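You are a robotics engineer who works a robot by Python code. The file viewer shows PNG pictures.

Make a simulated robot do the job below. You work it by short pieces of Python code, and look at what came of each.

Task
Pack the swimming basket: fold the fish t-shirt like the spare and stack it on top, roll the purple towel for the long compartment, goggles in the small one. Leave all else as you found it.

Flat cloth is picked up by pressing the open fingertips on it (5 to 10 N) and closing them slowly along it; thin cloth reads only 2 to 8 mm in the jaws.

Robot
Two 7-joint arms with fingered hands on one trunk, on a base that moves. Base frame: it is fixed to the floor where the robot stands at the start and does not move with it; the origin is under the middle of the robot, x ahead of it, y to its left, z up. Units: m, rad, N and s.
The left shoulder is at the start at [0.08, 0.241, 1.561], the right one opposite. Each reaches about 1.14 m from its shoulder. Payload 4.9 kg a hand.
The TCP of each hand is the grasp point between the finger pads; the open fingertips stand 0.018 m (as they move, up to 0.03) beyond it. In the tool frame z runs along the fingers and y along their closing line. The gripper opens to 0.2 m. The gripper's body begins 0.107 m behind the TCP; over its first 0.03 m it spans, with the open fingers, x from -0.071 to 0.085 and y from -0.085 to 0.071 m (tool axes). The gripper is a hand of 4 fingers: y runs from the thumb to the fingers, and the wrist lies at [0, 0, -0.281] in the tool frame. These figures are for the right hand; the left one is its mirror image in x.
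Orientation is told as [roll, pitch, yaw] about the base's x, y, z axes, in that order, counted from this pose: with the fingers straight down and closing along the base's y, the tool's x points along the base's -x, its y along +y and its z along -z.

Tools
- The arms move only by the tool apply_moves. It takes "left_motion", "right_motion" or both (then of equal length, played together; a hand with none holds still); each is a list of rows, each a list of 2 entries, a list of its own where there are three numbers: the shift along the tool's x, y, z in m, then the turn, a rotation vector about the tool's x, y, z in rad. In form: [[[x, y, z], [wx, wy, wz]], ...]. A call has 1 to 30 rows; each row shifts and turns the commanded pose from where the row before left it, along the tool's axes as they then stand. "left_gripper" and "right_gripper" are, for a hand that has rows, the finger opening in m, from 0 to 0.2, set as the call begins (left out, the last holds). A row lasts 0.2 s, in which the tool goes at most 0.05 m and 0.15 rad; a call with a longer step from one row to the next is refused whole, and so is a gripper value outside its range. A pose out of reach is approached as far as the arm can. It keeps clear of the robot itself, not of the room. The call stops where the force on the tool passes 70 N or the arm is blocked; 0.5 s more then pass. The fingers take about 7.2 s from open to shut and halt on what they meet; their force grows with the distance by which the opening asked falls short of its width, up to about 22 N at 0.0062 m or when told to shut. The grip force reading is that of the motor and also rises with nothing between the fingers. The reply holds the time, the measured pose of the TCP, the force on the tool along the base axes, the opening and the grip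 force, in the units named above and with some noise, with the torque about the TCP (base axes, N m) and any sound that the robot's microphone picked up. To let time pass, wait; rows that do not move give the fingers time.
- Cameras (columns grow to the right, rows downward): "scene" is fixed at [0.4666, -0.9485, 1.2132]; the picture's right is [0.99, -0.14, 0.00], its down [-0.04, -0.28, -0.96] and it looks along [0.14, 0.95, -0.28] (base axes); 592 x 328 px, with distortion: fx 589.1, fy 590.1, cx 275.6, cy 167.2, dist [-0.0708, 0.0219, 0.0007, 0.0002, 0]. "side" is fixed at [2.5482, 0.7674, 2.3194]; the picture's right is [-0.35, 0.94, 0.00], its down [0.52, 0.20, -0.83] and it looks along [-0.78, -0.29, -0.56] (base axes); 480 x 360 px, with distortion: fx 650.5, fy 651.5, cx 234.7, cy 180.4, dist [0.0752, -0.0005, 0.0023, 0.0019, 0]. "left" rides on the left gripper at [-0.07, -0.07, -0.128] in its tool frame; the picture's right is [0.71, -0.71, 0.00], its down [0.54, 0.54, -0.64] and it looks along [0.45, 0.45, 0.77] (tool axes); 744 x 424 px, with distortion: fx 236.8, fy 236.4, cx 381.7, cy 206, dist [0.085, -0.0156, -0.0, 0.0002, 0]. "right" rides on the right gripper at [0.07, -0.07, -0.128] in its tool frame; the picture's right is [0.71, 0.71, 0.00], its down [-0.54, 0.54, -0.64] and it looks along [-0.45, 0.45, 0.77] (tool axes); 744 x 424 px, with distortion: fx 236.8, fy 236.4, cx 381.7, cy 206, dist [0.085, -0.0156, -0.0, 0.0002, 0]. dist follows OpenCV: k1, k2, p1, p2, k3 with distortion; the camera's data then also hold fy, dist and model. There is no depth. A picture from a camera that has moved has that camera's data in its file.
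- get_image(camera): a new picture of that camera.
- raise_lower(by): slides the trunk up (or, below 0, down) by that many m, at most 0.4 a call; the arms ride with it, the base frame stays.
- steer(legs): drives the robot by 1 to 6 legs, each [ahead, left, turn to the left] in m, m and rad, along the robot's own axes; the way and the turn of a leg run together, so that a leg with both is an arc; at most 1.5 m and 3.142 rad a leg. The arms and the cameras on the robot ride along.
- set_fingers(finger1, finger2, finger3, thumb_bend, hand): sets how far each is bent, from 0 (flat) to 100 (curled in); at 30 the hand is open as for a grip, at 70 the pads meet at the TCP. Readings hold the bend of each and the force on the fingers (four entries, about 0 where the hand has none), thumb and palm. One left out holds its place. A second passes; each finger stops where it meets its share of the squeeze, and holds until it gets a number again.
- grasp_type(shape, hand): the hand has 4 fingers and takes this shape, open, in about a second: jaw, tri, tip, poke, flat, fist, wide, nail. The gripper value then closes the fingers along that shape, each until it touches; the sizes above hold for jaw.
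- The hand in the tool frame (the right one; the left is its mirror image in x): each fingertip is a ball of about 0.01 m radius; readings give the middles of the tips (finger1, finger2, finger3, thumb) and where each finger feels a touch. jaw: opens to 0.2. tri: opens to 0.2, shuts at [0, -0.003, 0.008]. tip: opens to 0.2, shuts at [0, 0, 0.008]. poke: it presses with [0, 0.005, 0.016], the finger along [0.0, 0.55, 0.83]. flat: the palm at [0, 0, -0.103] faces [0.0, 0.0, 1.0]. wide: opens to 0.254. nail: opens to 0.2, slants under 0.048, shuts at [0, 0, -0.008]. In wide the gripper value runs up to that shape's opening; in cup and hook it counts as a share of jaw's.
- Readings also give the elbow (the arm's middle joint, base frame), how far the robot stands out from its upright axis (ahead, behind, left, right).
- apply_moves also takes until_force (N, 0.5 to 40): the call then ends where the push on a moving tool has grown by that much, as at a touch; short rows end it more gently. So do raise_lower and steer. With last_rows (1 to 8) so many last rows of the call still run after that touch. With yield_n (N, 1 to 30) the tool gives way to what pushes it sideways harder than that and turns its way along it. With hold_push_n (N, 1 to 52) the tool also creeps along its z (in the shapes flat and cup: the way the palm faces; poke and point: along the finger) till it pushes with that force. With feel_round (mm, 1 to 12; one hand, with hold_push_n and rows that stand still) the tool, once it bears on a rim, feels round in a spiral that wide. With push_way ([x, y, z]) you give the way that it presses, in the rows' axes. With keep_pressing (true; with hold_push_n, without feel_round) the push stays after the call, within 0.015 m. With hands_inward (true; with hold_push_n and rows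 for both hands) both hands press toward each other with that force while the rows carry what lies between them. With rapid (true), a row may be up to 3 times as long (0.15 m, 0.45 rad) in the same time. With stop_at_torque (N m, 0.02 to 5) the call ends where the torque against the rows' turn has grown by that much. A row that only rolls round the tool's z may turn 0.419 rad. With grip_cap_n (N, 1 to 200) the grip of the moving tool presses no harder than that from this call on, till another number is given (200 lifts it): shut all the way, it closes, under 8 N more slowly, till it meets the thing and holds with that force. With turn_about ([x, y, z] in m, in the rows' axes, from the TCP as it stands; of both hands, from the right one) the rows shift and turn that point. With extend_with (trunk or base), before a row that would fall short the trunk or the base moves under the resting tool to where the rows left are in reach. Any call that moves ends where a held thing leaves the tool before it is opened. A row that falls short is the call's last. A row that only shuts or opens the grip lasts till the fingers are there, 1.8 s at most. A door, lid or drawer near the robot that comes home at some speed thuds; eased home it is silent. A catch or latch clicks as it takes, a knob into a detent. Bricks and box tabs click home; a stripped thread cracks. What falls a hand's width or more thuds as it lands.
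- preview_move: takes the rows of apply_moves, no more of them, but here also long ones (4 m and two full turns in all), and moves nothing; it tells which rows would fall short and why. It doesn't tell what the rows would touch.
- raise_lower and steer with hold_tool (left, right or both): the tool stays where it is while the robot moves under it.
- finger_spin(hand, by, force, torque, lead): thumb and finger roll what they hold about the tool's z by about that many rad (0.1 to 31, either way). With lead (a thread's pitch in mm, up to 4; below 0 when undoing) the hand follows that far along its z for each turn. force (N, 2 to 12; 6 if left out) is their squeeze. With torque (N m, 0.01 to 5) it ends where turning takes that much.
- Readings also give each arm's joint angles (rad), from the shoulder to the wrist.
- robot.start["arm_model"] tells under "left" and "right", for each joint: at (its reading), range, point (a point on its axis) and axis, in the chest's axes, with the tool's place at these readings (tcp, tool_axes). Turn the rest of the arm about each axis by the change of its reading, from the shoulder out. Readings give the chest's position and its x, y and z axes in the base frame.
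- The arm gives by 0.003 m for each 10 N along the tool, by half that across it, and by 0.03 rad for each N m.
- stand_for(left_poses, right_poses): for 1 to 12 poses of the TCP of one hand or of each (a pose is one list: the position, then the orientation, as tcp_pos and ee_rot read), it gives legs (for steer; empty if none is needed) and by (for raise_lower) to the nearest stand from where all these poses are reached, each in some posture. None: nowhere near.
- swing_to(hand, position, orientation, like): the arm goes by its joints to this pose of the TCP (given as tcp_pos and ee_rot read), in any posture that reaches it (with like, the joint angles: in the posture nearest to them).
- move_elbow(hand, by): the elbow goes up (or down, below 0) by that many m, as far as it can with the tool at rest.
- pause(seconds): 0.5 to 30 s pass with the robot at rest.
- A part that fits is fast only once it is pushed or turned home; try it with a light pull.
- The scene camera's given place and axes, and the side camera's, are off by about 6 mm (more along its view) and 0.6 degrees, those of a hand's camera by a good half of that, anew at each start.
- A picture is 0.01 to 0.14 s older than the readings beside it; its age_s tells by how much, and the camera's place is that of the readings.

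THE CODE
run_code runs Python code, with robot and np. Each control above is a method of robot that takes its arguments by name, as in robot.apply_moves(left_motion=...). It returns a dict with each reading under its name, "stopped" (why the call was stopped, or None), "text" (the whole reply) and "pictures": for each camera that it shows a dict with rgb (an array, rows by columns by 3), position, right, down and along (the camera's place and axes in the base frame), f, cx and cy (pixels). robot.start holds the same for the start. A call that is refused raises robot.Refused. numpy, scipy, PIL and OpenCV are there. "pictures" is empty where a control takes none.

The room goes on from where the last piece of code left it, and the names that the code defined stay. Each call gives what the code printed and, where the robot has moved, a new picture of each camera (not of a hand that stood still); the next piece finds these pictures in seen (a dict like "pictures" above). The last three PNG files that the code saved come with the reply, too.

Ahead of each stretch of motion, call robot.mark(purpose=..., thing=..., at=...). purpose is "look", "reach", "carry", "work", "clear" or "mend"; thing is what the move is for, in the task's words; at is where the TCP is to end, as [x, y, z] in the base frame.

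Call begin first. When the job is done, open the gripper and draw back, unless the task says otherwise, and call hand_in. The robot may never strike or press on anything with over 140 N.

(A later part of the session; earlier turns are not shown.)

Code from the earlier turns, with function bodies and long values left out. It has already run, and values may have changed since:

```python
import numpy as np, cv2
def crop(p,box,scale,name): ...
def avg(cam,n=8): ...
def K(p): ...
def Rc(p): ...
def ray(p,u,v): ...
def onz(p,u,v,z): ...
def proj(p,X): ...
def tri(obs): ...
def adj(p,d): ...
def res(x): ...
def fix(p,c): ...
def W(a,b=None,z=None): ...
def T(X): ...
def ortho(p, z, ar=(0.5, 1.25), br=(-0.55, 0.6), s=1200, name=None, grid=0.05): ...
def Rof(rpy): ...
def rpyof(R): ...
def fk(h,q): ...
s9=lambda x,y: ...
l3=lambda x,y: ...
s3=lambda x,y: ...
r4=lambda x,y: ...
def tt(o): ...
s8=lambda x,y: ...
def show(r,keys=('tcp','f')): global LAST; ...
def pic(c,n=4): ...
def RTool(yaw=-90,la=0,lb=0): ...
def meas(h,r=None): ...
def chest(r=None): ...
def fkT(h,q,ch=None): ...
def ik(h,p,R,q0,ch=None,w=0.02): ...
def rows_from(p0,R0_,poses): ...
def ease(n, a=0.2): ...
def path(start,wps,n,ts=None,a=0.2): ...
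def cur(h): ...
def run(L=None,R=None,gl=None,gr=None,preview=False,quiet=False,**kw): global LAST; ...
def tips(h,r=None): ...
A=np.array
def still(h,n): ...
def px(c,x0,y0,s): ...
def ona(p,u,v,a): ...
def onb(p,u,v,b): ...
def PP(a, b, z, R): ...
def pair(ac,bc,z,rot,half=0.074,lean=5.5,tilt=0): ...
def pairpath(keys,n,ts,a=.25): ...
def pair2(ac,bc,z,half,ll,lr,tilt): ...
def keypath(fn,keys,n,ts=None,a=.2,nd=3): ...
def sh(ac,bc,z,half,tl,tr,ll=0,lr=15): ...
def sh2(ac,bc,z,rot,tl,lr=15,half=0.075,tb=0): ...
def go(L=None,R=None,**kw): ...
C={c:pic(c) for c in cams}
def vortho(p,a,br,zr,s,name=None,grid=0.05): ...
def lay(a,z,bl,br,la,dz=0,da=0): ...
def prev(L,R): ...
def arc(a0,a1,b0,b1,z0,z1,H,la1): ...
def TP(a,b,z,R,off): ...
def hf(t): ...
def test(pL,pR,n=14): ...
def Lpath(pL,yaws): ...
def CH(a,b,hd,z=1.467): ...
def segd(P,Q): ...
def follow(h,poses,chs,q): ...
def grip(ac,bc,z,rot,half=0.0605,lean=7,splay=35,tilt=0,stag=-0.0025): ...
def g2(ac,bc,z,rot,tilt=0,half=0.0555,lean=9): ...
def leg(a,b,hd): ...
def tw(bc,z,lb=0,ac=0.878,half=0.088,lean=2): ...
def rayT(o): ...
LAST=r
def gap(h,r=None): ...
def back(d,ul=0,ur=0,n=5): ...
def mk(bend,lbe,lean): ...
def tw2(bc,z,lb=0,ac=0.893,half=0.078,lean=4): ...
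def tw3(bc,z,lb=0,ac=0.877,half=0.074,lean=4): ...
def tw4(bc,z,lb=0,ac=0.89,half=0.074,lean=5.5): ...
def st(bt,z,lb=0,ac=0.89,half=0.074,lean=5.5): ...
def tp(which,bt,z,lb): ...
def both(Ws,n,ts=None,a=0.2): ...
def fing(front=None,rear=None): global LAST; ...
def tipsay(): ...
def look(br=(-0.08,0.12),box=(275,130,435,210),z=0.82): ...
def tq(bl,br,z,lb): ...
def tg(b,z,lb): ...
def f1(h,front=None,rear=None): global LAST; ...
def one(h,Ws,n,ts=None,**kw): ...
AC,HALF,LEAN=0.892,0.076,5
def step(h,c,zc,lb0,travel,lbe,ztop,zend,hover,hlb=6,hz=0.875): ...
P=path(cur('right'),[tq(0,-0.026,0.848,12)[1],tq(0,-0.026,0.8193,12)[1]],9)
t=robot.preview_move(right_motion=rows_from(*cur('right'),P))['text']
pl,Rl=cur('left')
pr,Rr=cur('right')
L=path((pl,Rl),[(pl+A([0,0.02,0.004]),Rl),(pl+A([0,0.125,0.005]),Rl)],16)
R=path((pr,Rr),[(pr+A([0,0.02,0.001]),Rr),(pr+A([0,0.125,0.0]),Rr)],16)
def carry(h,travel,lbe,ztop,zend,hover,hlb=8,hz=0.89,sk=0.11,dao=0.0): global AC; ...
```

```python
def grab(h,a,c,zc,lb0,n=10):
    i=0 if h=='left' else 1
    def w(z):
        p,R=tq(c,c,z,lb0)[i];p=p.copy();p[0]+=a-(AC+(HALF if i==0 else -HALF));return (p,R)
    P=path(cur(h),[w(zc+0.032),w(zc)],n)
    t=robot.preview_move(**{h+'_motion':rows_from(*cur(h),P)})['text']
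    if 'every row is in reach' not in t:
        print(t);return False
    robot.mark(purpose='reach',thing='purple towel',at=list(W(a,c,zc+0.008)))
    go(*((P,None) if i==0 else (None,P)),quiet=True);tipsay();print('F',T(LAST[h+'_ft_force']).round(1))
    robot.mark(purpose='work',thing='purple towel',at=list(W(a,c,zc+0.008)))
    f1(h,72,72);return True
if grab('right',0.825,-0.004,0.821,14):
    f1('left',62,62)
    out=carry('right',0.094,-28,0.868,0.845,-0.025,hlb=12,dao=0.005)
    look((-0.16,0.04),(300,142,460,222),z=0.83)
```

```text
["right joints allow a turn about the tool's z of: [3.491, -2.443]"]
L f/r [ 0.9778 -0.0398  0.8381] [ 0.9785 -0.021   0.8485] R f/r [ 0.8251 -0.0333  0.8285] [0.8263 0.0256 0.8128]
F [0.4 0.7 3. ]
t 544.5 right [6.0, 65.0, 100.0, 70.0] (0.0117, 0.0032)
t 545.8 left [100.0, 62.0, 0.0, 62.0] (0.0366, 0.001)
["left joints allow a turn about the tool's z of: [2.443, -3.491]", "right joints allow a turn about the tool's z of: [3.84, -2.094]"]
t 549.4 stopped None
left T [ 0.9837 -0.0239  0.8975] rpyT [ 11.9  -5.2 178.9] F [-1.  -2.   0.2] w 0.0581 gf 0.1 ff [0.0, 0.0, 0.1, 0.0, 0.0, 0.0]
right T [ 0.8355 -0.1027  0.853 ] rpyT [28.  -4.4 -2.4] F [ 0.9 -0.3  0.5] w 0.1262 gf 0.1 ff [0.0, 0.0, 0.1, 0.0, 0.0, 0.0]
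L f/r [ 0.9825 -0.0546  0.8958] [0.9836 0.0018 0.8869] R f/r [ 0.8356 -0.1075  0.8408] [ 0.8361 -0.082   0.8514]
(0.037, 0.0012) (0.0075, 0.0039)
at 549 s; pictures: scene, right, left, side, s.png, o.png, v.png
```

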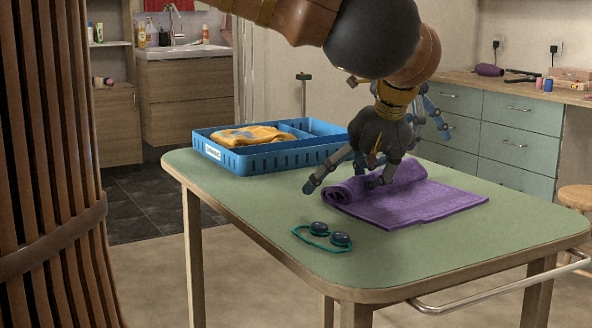

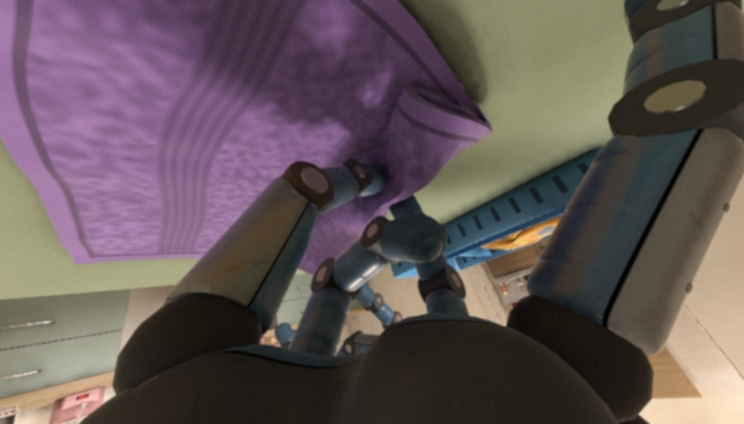

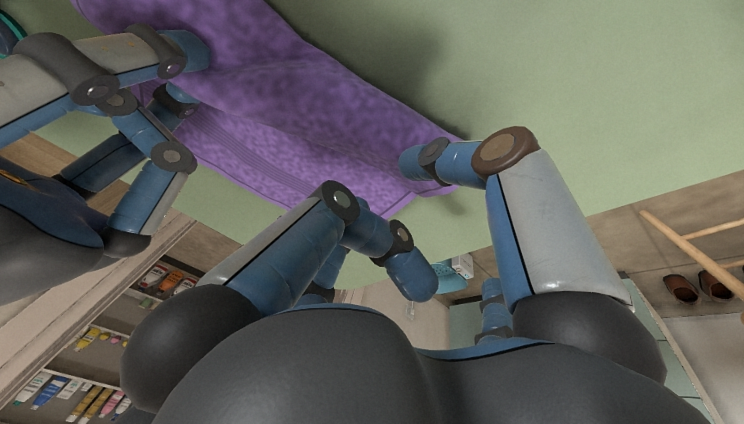

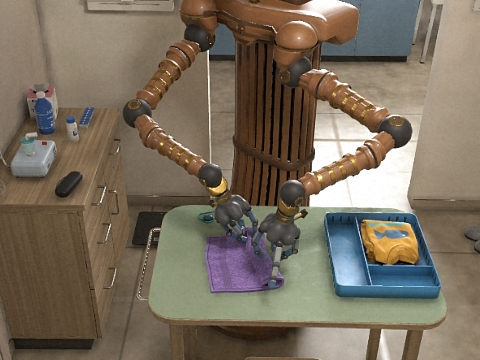

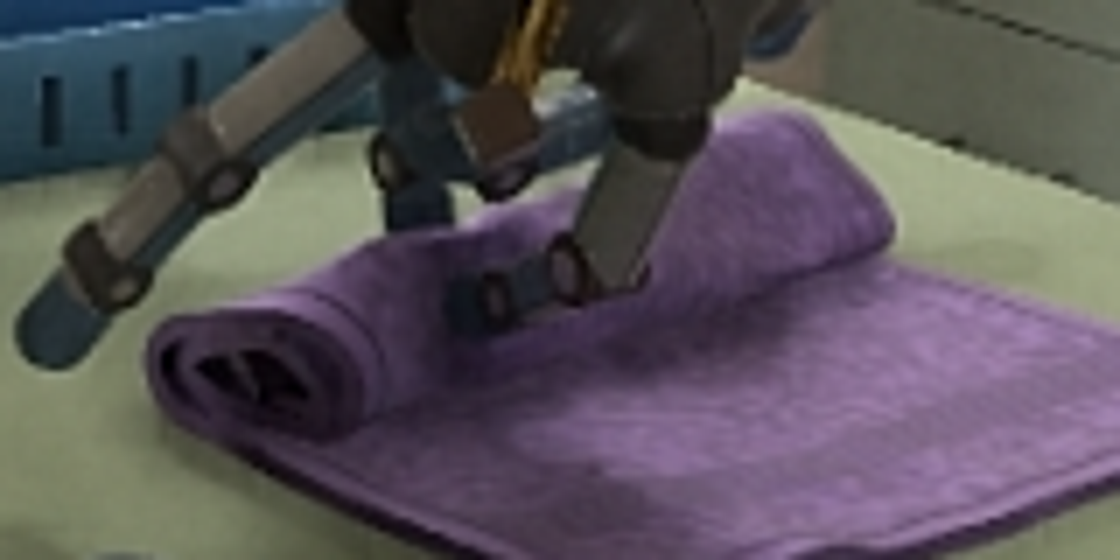

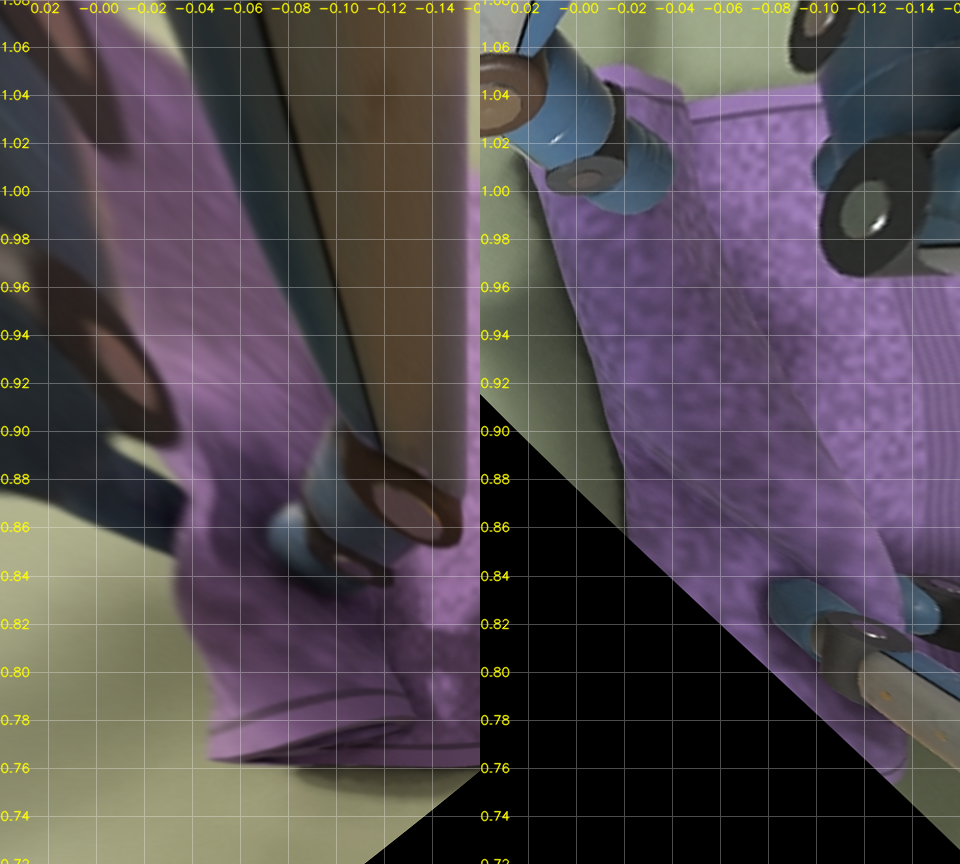

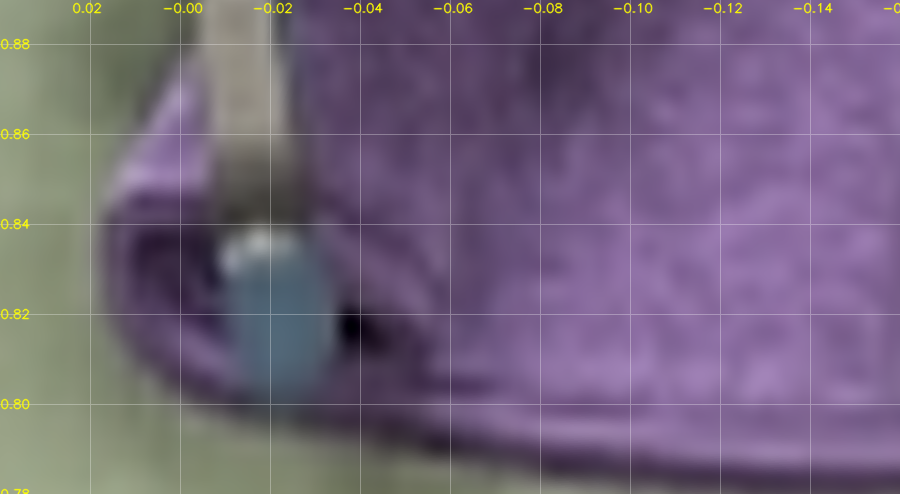

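```python
if grab('left',0.985,0.004,0.821,15):
    f1('right',62,62)
    out=carry('left',0.108,-28,0.872,0.846,-0.075,hlb=4,dao=0.0)
    look((-0.18,0.02),(305,145,465,225),z=0.83)
```

```text
["left joints allow a turn about the tool's z of: [2.269, -3.665]"]
L f/r [ 0.9845 -0.0251  0.8309] [0.9854 0.0304 0.8179] R f/r [ 0.8349 -0.1071  0.8407] [ 0.8353 -0.0816  0.8513]
F [ 0.1 -1.   2.8]
t 553.0 left [100.0, 63.0, 0.0, 72.0] (0.0103, 0.009)
t 554.3 right [6.0, 61.0, 100.0, 62.0] (0.0398, 0.0009)
["left joints allow a turn about the tool's z of: [2.793, -3.142]", "right joints allow a turn about the tool's z of: [3.491, -2.443]"]
t 557.8 stopped None
left T [ 0.9977 -0.1108  0.8553] rpyT [ -27.9   -4.4 -177.7] F [1.7 0.8 0.4] w 0.054 gf 0.0 ff [0.0, 0.0, 0.1, 0.0, 0.0, 0.0]
right T [ 0.8349 -0.0746  0.8983] rpyT [-3.8 -4.9  0.2] F [-1.  -0.7  1. ] w 0.1281 gf 0.0 ff [0.1, 0.0, 0.0, 0.0, 0.0, 0.0]
L f/r [ 0.9963 -0.1197  0.8404] [ 0.9976 -0.1     0.8534] R f/r [ 0.8354 -0.1015  0.8944] [ 0.8352 -0.0451  0.8883]
(0.0035, 0.0032) (0.0367, 0.0017)
at 558 s; pictures: scene, right, left, side, s.png, o.png, v.png
```

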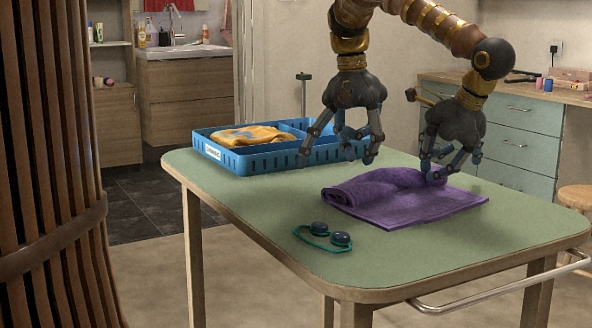

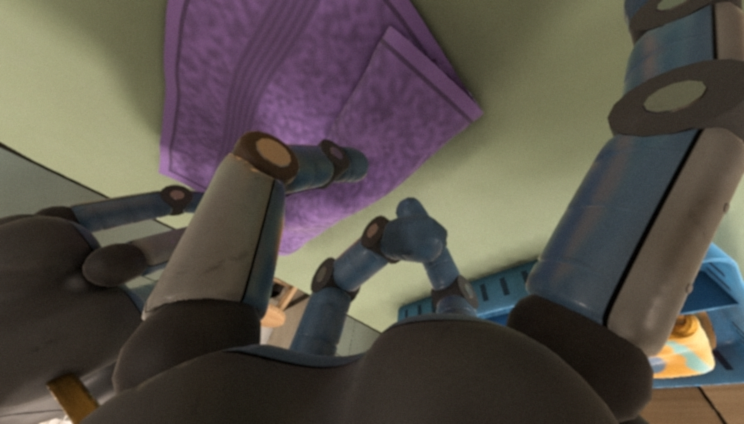

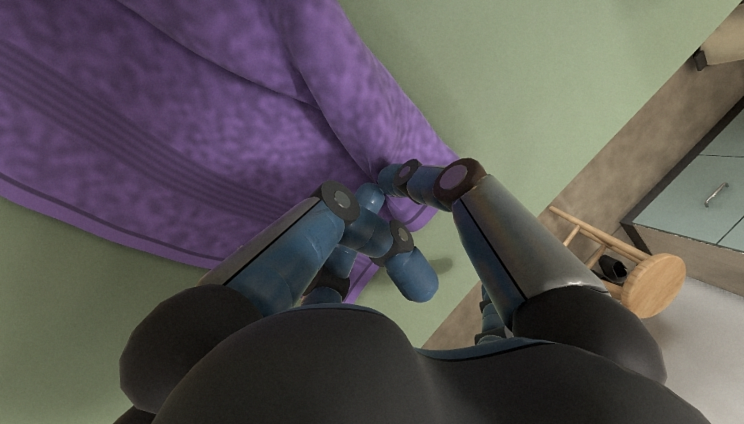

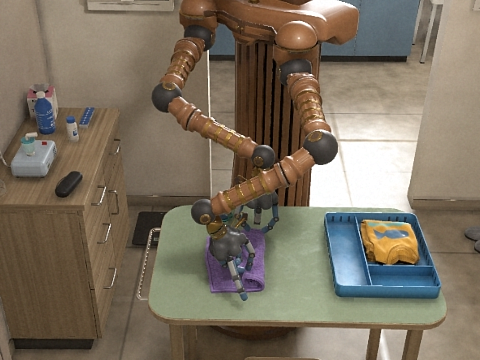

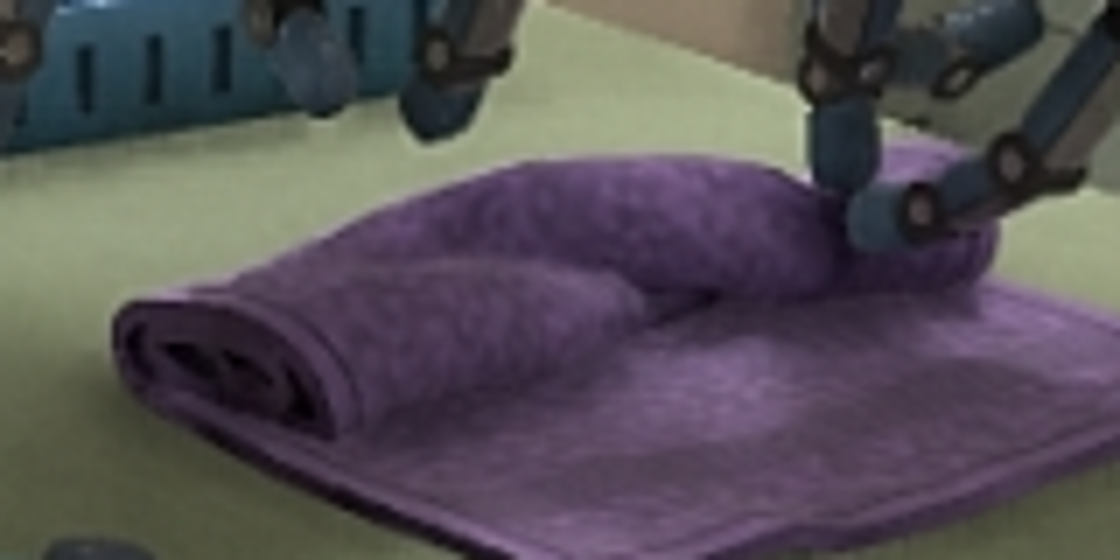

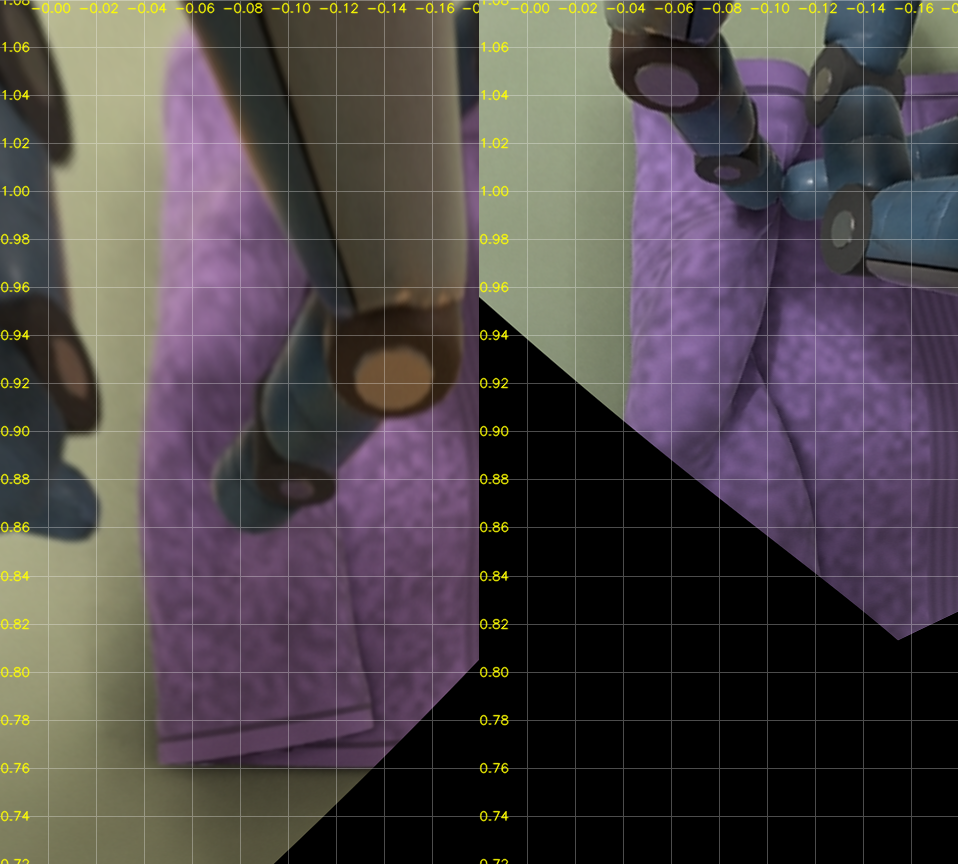

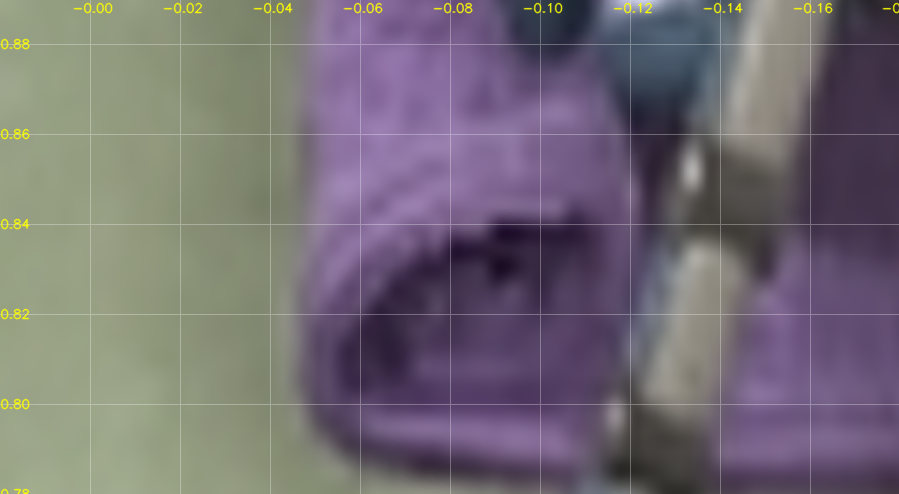

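```python
def regrip(h,a,c,zc,lb0,hz=0.888):
    """let go, hop back over the roll and come down astride its back"""
    i=0 if h=='left' else 1
    f1(h,62,62)
    p,Ro=cur(h);pq=p+Ro[:,2]*0.008;lbo=np.degrees(np.arctan2(-Ro[1,2],-Ro[2,2]))
    def w(a,b,z,lb):
        p,R=tq(b,b,z,lb)[i];p=p.copy();p[0]+=a-(AC+(HALF if i==0 else -HALF));return (p,R)
    P=path(cur(h),[w(pq[0],pq[1]-0.008,pq[2]+0.028,lbo*0.7),w(.5*(pq[0]+a),.5*(pq[1]+c),hz,0.3*lbo+0.7*lb0),w(a,c,zc+0.04,lb0),w(a,c,zc,lb0)],20,ts=[1,2.2,3.4,4.8])
    t=robot.preview_move(**{h+'_motion':rows_from(*cur(h),P)})['text']
    if 'every row is in reach' not in t:
        print(t);return False
    robot.mark(purpose='reach',thing='purple towel',at=list(W(a,c,zc+0.008)))
    go(*((P,None) if i==0 else (None,P)),quiet=True);tipsay();print('F',T(LAST[h+'_ft_force']).round(1))
    return True
if grab('right',0.838,-0.053,0.8215,15):
    regrip('left',0.988,-0.053,0.8215,15)
    look((-0.18,0.02),(305,145,465,225),z=0.83)
```

```text
["right joints allow a turn about the tool's z of: [3.491, -2.443]"]
L f/r [ 0.9962 -0.1195  0.8406] [ 0.9975 -0.0998  0.8535] R f/r [ 0.838  -0.0786  0.831 ] [ 0.8378 -0.0245  0.8139]
F [ 0.5 -0.3  1.5]
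t 561.5 right [6.0, 66.0, 100.0, 70.0] (0.0046, 0.0043)
t 562.8 left [100.0, 62.0, 0.0, 63.0] (0.0352, 0.0019)
["left joints allow a turn about the tool's z of: [2.269, -3.665]"]
L f/r [ 0.9879 -0.08    0.8321] [ 0.988  -0.0287  0.8239] R f/r [ 0.837  -0.0601  0.8259] [ 0.8383 -0.0379  0.8162]
F [-1.6  1.9  8.4]
at 567 s; pictures: scene, right, left, side, s.png, o.png, v.png
```

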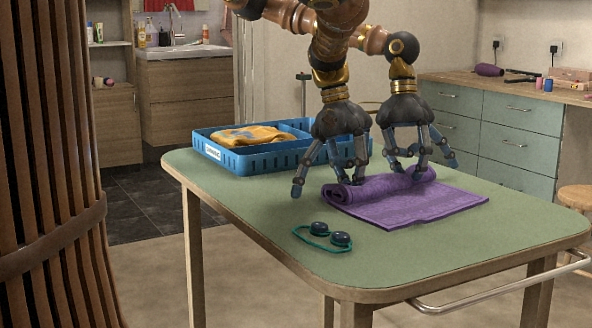

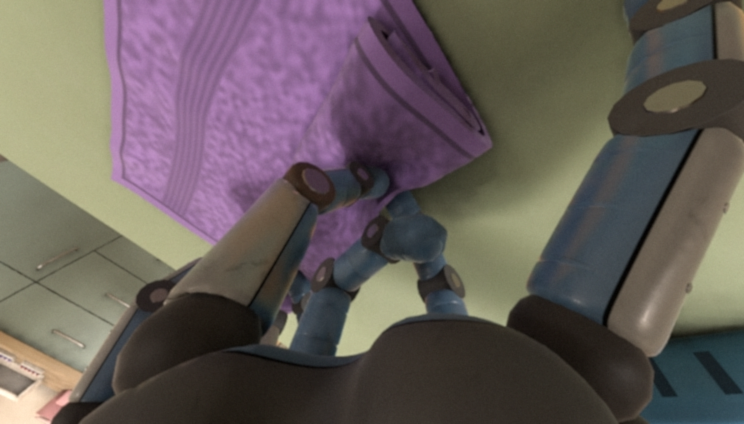

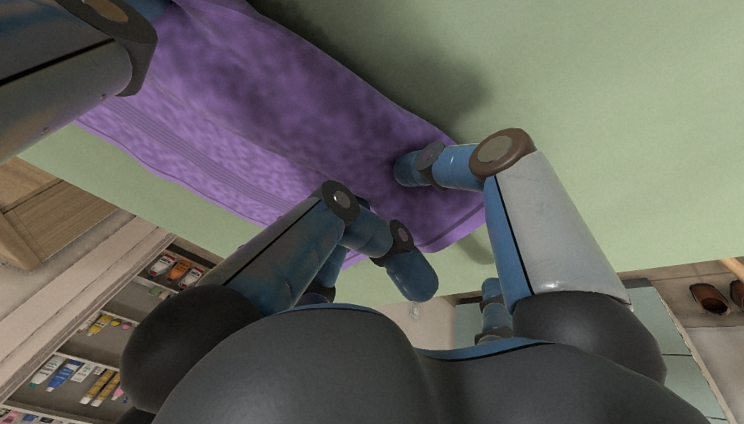

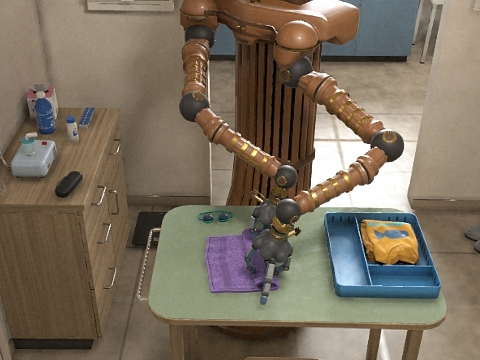

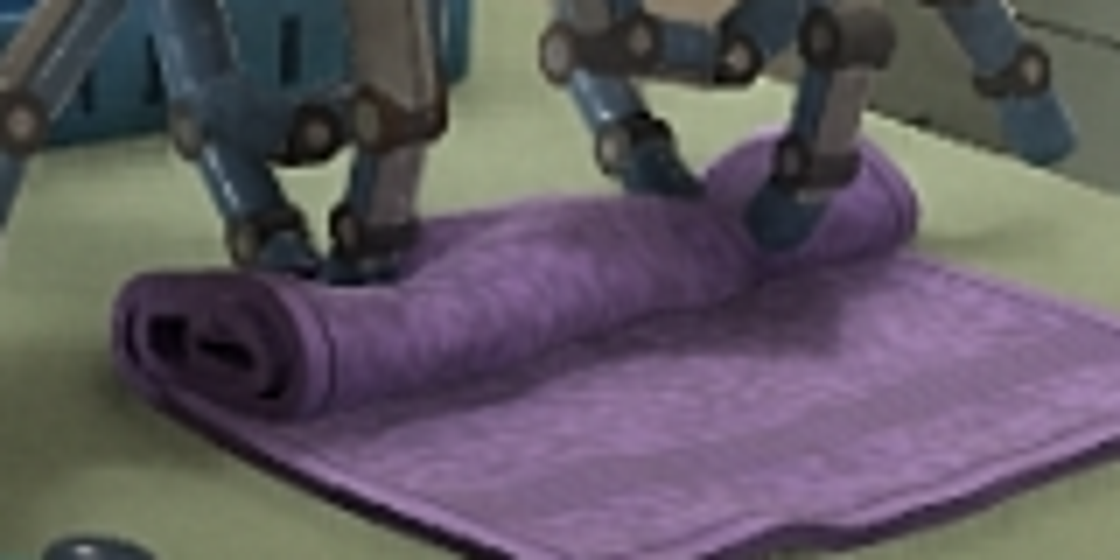

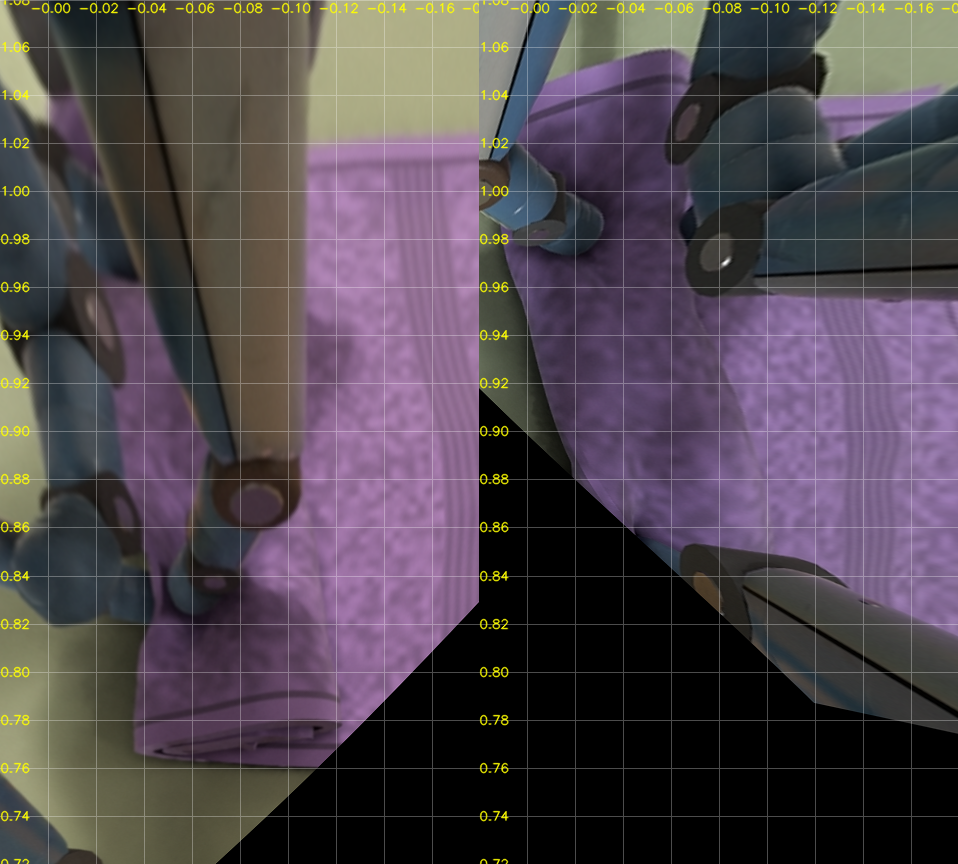

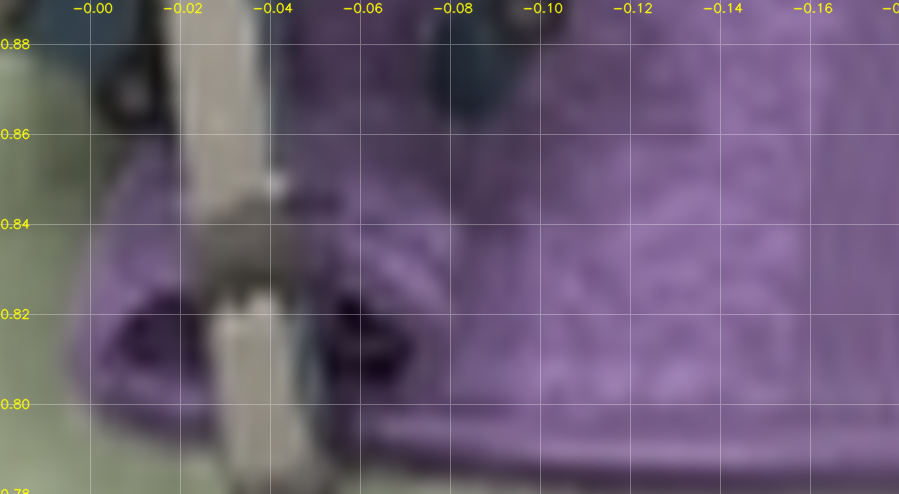

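```python
def wpose(h,a,b,z,lb):
    i=0 if h=='left' else 1
    p,R=tq(b,b,z,lb)[i];p=p.copy();p[0]+=a-(AC+(HALF if i==0 else -HALF));return (p,R)
robot.mark(purpose='mend',thing='purple towel',at=list(W(0.988,0.0,0.83)))
P=path(cur('left'),[wpose('left',0.988,-0.05,0.868,15),wpose('left',0.988,-0.004,0.868,15)],10,ts=[1,2])
go(P,None,quiet=True);tipsay()
look((-0.14,0.06),(305,145,465,225),z=0.83)
```

```text
["left joints allow a turn about the tool's z of: [2.443, -3.84]", 'stopped in row 4 (left hand): the held thing left the tool; the commanded pose is now the measured one']
["left joints allow a turn about the tool's z of: [2.269, -3.665]"]
L f/r [ 0.9879 -0.0323  0.8757] [0.988  0.0216 0.8632] R f/r [ 0.8373 -0.0604  0.8264] [ 0.8385 -0.0382  0.8167]
at 570 s; pictures: scene, left, side, s.png, o.png, v.png
```

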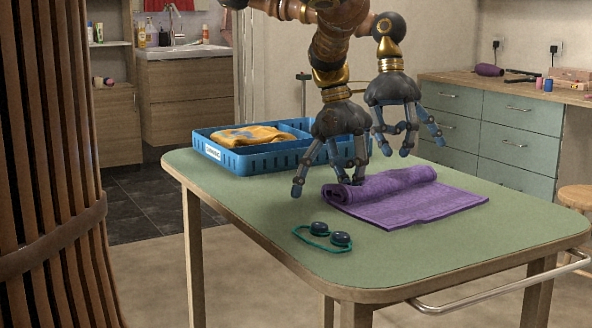

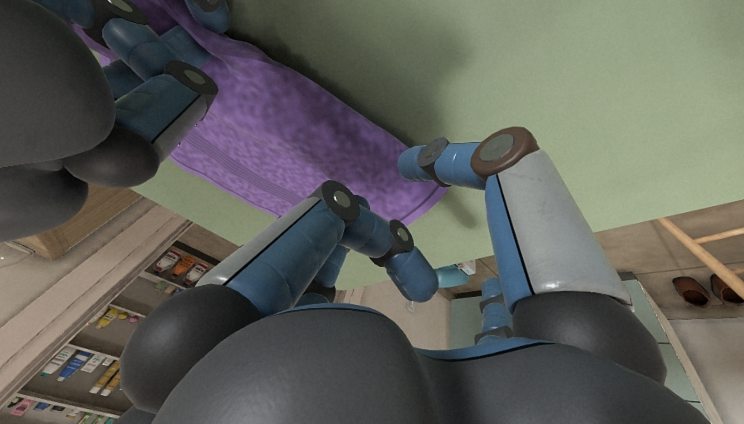

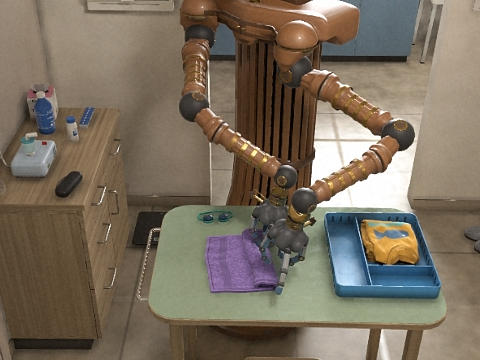

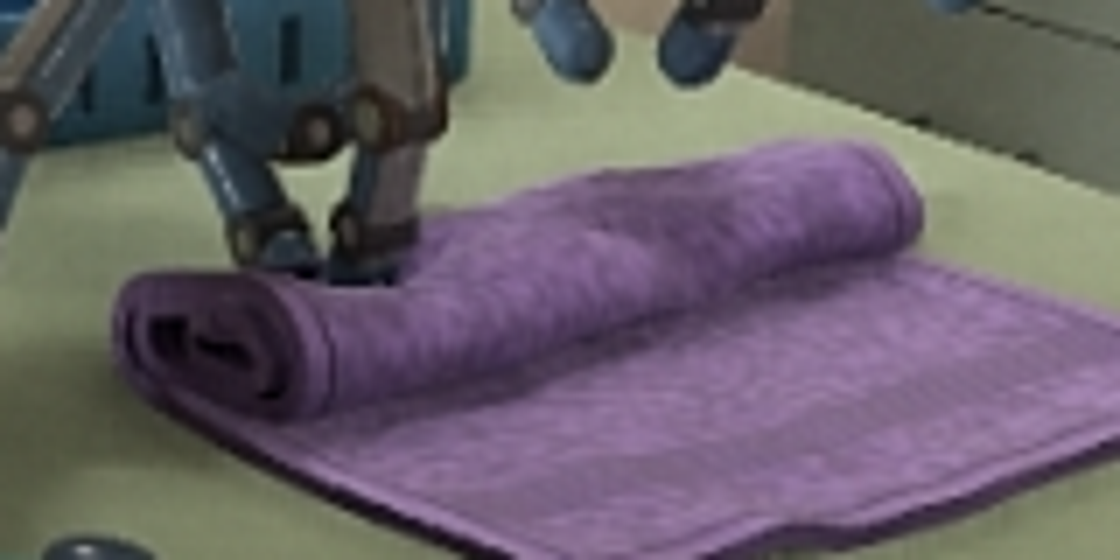

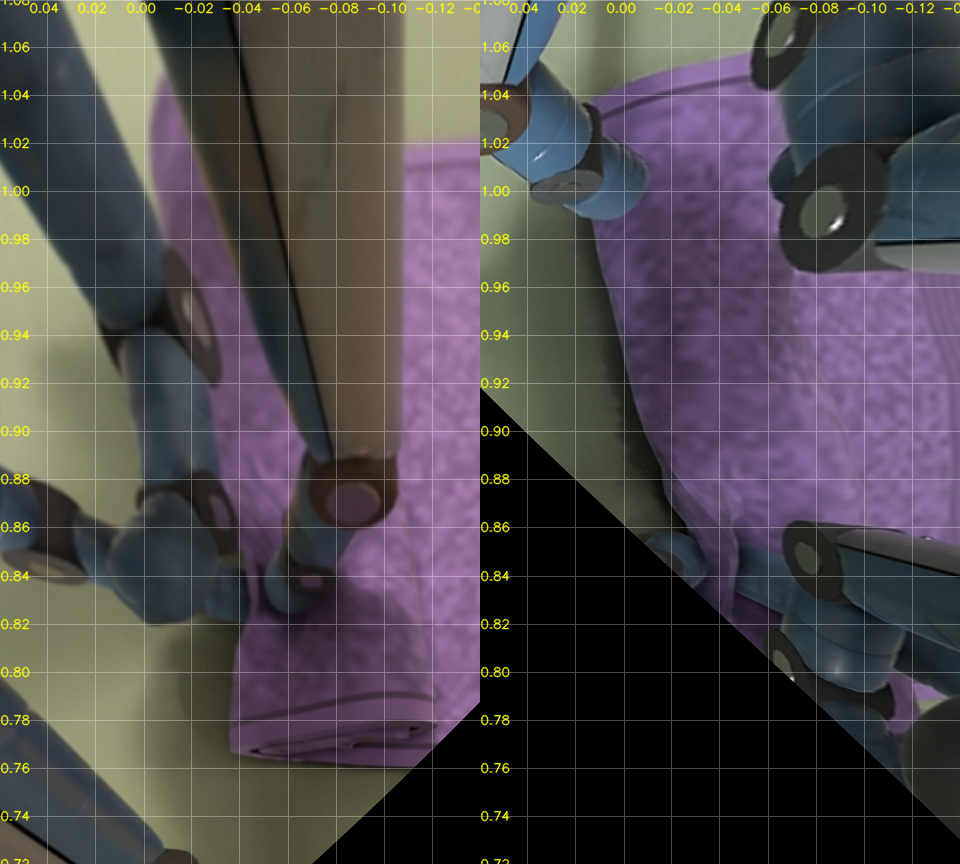

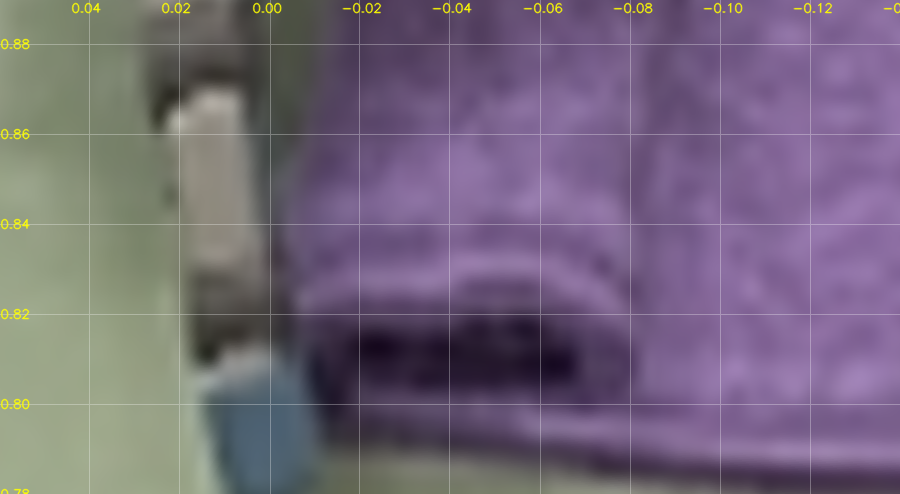

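```python
def carry2(travel,lbe,ztop,zend,sk=0.13,n=20,fr=(0.08,0.45,1),tl=None):
    out=[]
    for i,h in enumerate(('left','right')):
        t=tips(h);q=(t[1]+t[3])/2;R0_=cur(h)[1];lb0=np.degrees(np.arctan2(-R0_[1,2],-R0_[2,2]))
        tr=tl if (tl and i==0) else travel
        Ws=[]
        for f,z,g in zip(fr,(0.45*q[2]+0.55*ztop,ztop,zend),(0.25,0.62,1)):
            p,R=tg(q[1]-f*tr,z,lb0+g*(lbe-lb0))[i];p=p.copy();p[0]+=q[0]-(AC+(HALF if i==0 else -HALF))+sk*f*tr;Ws.append((p,R))
        out.append(path(cur(h),Ws,n,ts=[1,2.2,3.7]))
    t=robot.preview_move(left_motion=rows_from(*cur('left'),out[0]),right_motion=rows_from(*cur('right'),out[1]))['text']
    if 'every row is in reach' not in t:
        print(t);return out
    robot.mark(purpose='work',thing='purple towel',at=list(W(*((out[0][-1][0]+out[1][-1][0])/2))))
    go(*out,quiet=True);show(LAST);tipsay();print(gap('left'),gap('right'))
if grab('left',0.988,-0.005,0.8215,15,n=9):
    out=carry2(0.125,-32,0.877,0.852,tl=0.132)
    look((-0.22,-0.02),(315,148,475,228),z=0.83)
```

```text
["left joints allow a turn about the tool's z of: [2.269, -3.665]"]
L f/r [ 0.9865 -0.0336  0.8303] [0.9878 0.0212 0.8174] R f/r [ 0.8372 -0.0604  0.8263] [ 0.8384 -0.0382  0.8166]
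F [-0.4 -2.1  0.7]
t 573.0 left [100.0, 63.0, 0.0, 72.0] (0.0074, 0.0089)
["left joints allow a turn about the tool's z of: [2.443, -3.84]", "right joints allow a turn about the tool's z of: [4.189, -2.443]", 'stopped in row 7 (left hand): the held thing left the tool; the commanded pose is now the measured one']
["left joints allow a turn about the tool's z of: [2.793, -3.142]", "right joints allow a turn about the tool's z of: [4.014, -1.92]"]
t 577.7 stopped None
left T [ 1.0061 -0.1424  0.8634] rpyT [ -32.1   -4.4 -177.2] F [ 1.3 -0.8 -1.3] w 0.0528 gf 0.0 ff [0.0, 0.0, 0.0, 0.0, 0.1, 0.0]
right T [ 0.8535 -0.182   0.8559] rpyT [32.  -4.4 -2.9] F [0.4 0.8 0.2] w 0.1254 gf 0.0 ff [0.0, 0.0, 0.1, 0.1, 0.0, 0.0]
L f/r [ 1.0047 -0.1469  0.8514] [ 1.0063 -0.1357  0.8617] R f/r [ 0.8543 -0.1843  0.8488] [ 0.8528 -0.1622  0.8561]
(-0.005, 0.0027) (0.0026, 0.0056)
at 578 s; pictures: scene, right, left, side, s.png, o.png, v.png
```

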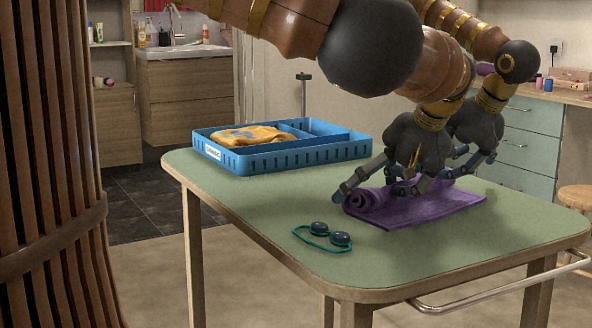

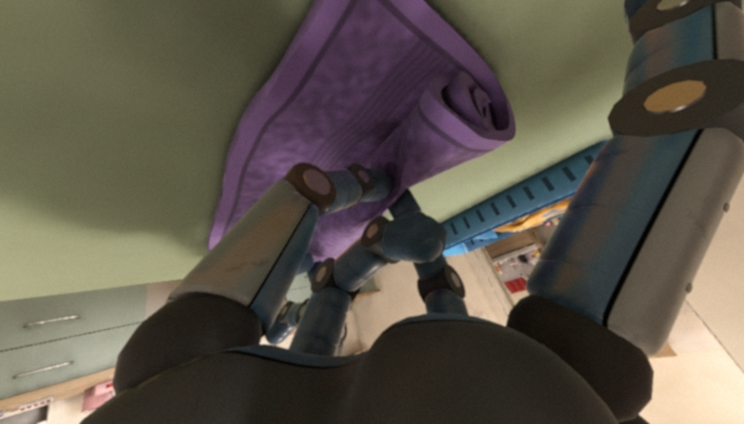

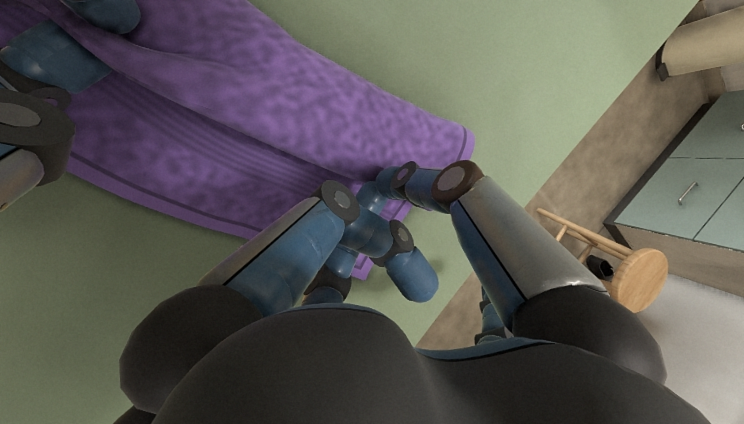

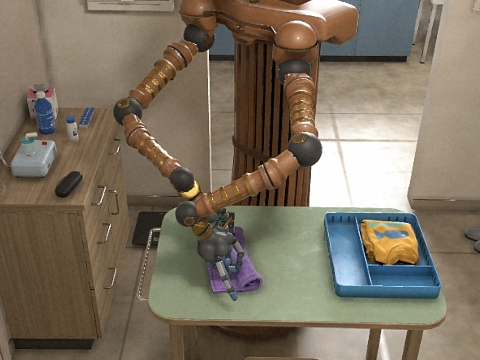

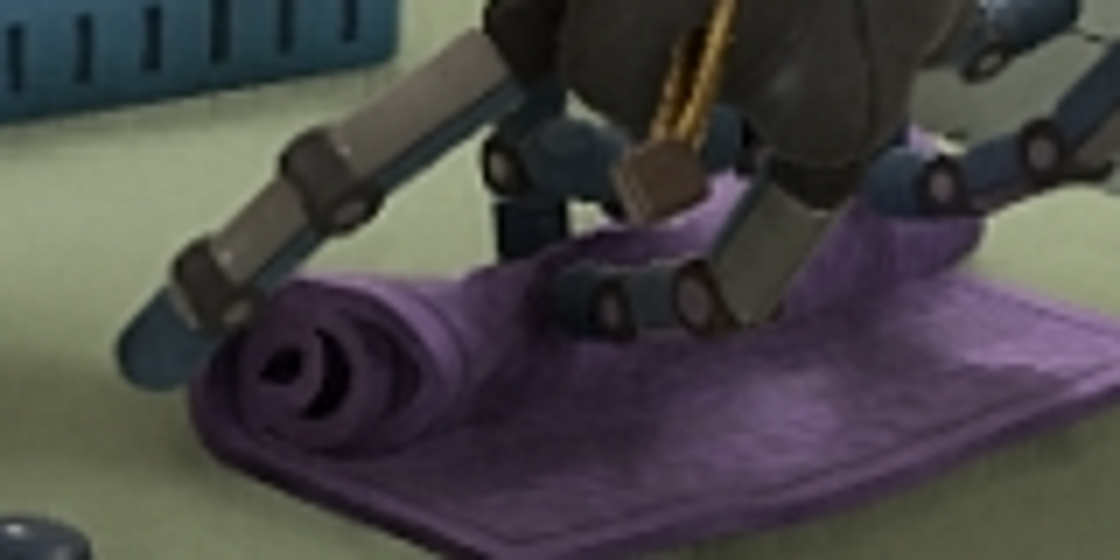

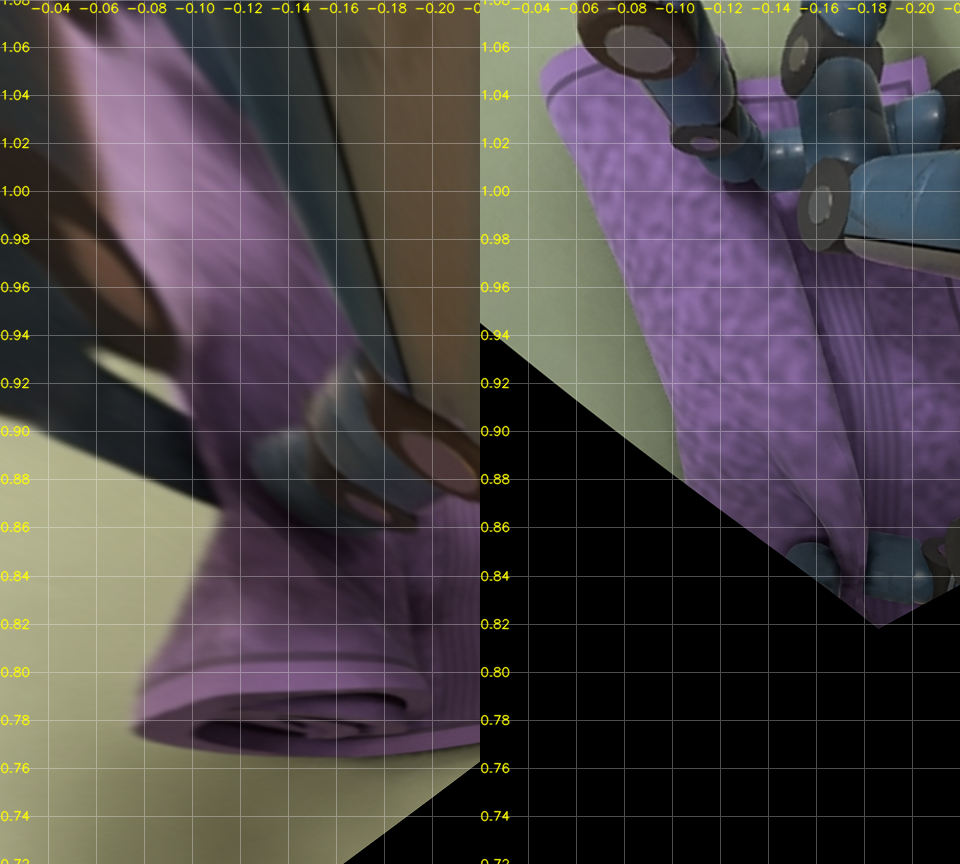

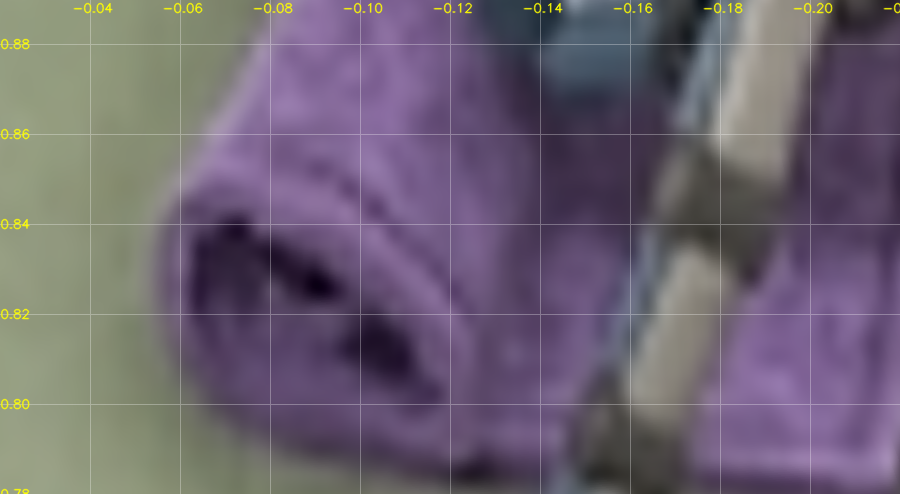

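```python
if regrip('left',1.003,-0.074,0.822,15,hz=0.89):
    robot.mark(purpose='work',thing='purple towel',at=list(W(1.003,-0.074,0.83)))
    f1('left',75,69);tipsay()
    look((-0.22,-0.02),(315,148,475,228),z=0.83)
```

```text
t 579.0 left [100.0, 63.0, 0.0, 63.0] (0.0369, -0.0014)
["left joints allow a turn about the tool's z of: [2.269, -3.665]"]
L f/r [ 1.0022 -0.1024  0.8309] [ 1.0034 -0.0478  0.8182] R f/r [ 0.8542 -0.1838  0.8486] [ 0.8528 -0.1617  0.8559]
F [-2.2 -2.6  6.3]
t 584.6 left [100.0, 63.0, 0.0, 70.0] (0.0184, 0.0071)
L f/r [ 1.0017 -0.101   0.8285] [ 1.0032 -0.0632  0.8211] R f/r [ 0.8543 -0.1839  0.8486] [ 0.8528 -0.1619  0.8559]
at 585 s; pictures: scene, left, side, s.png, o.png, v.png
```

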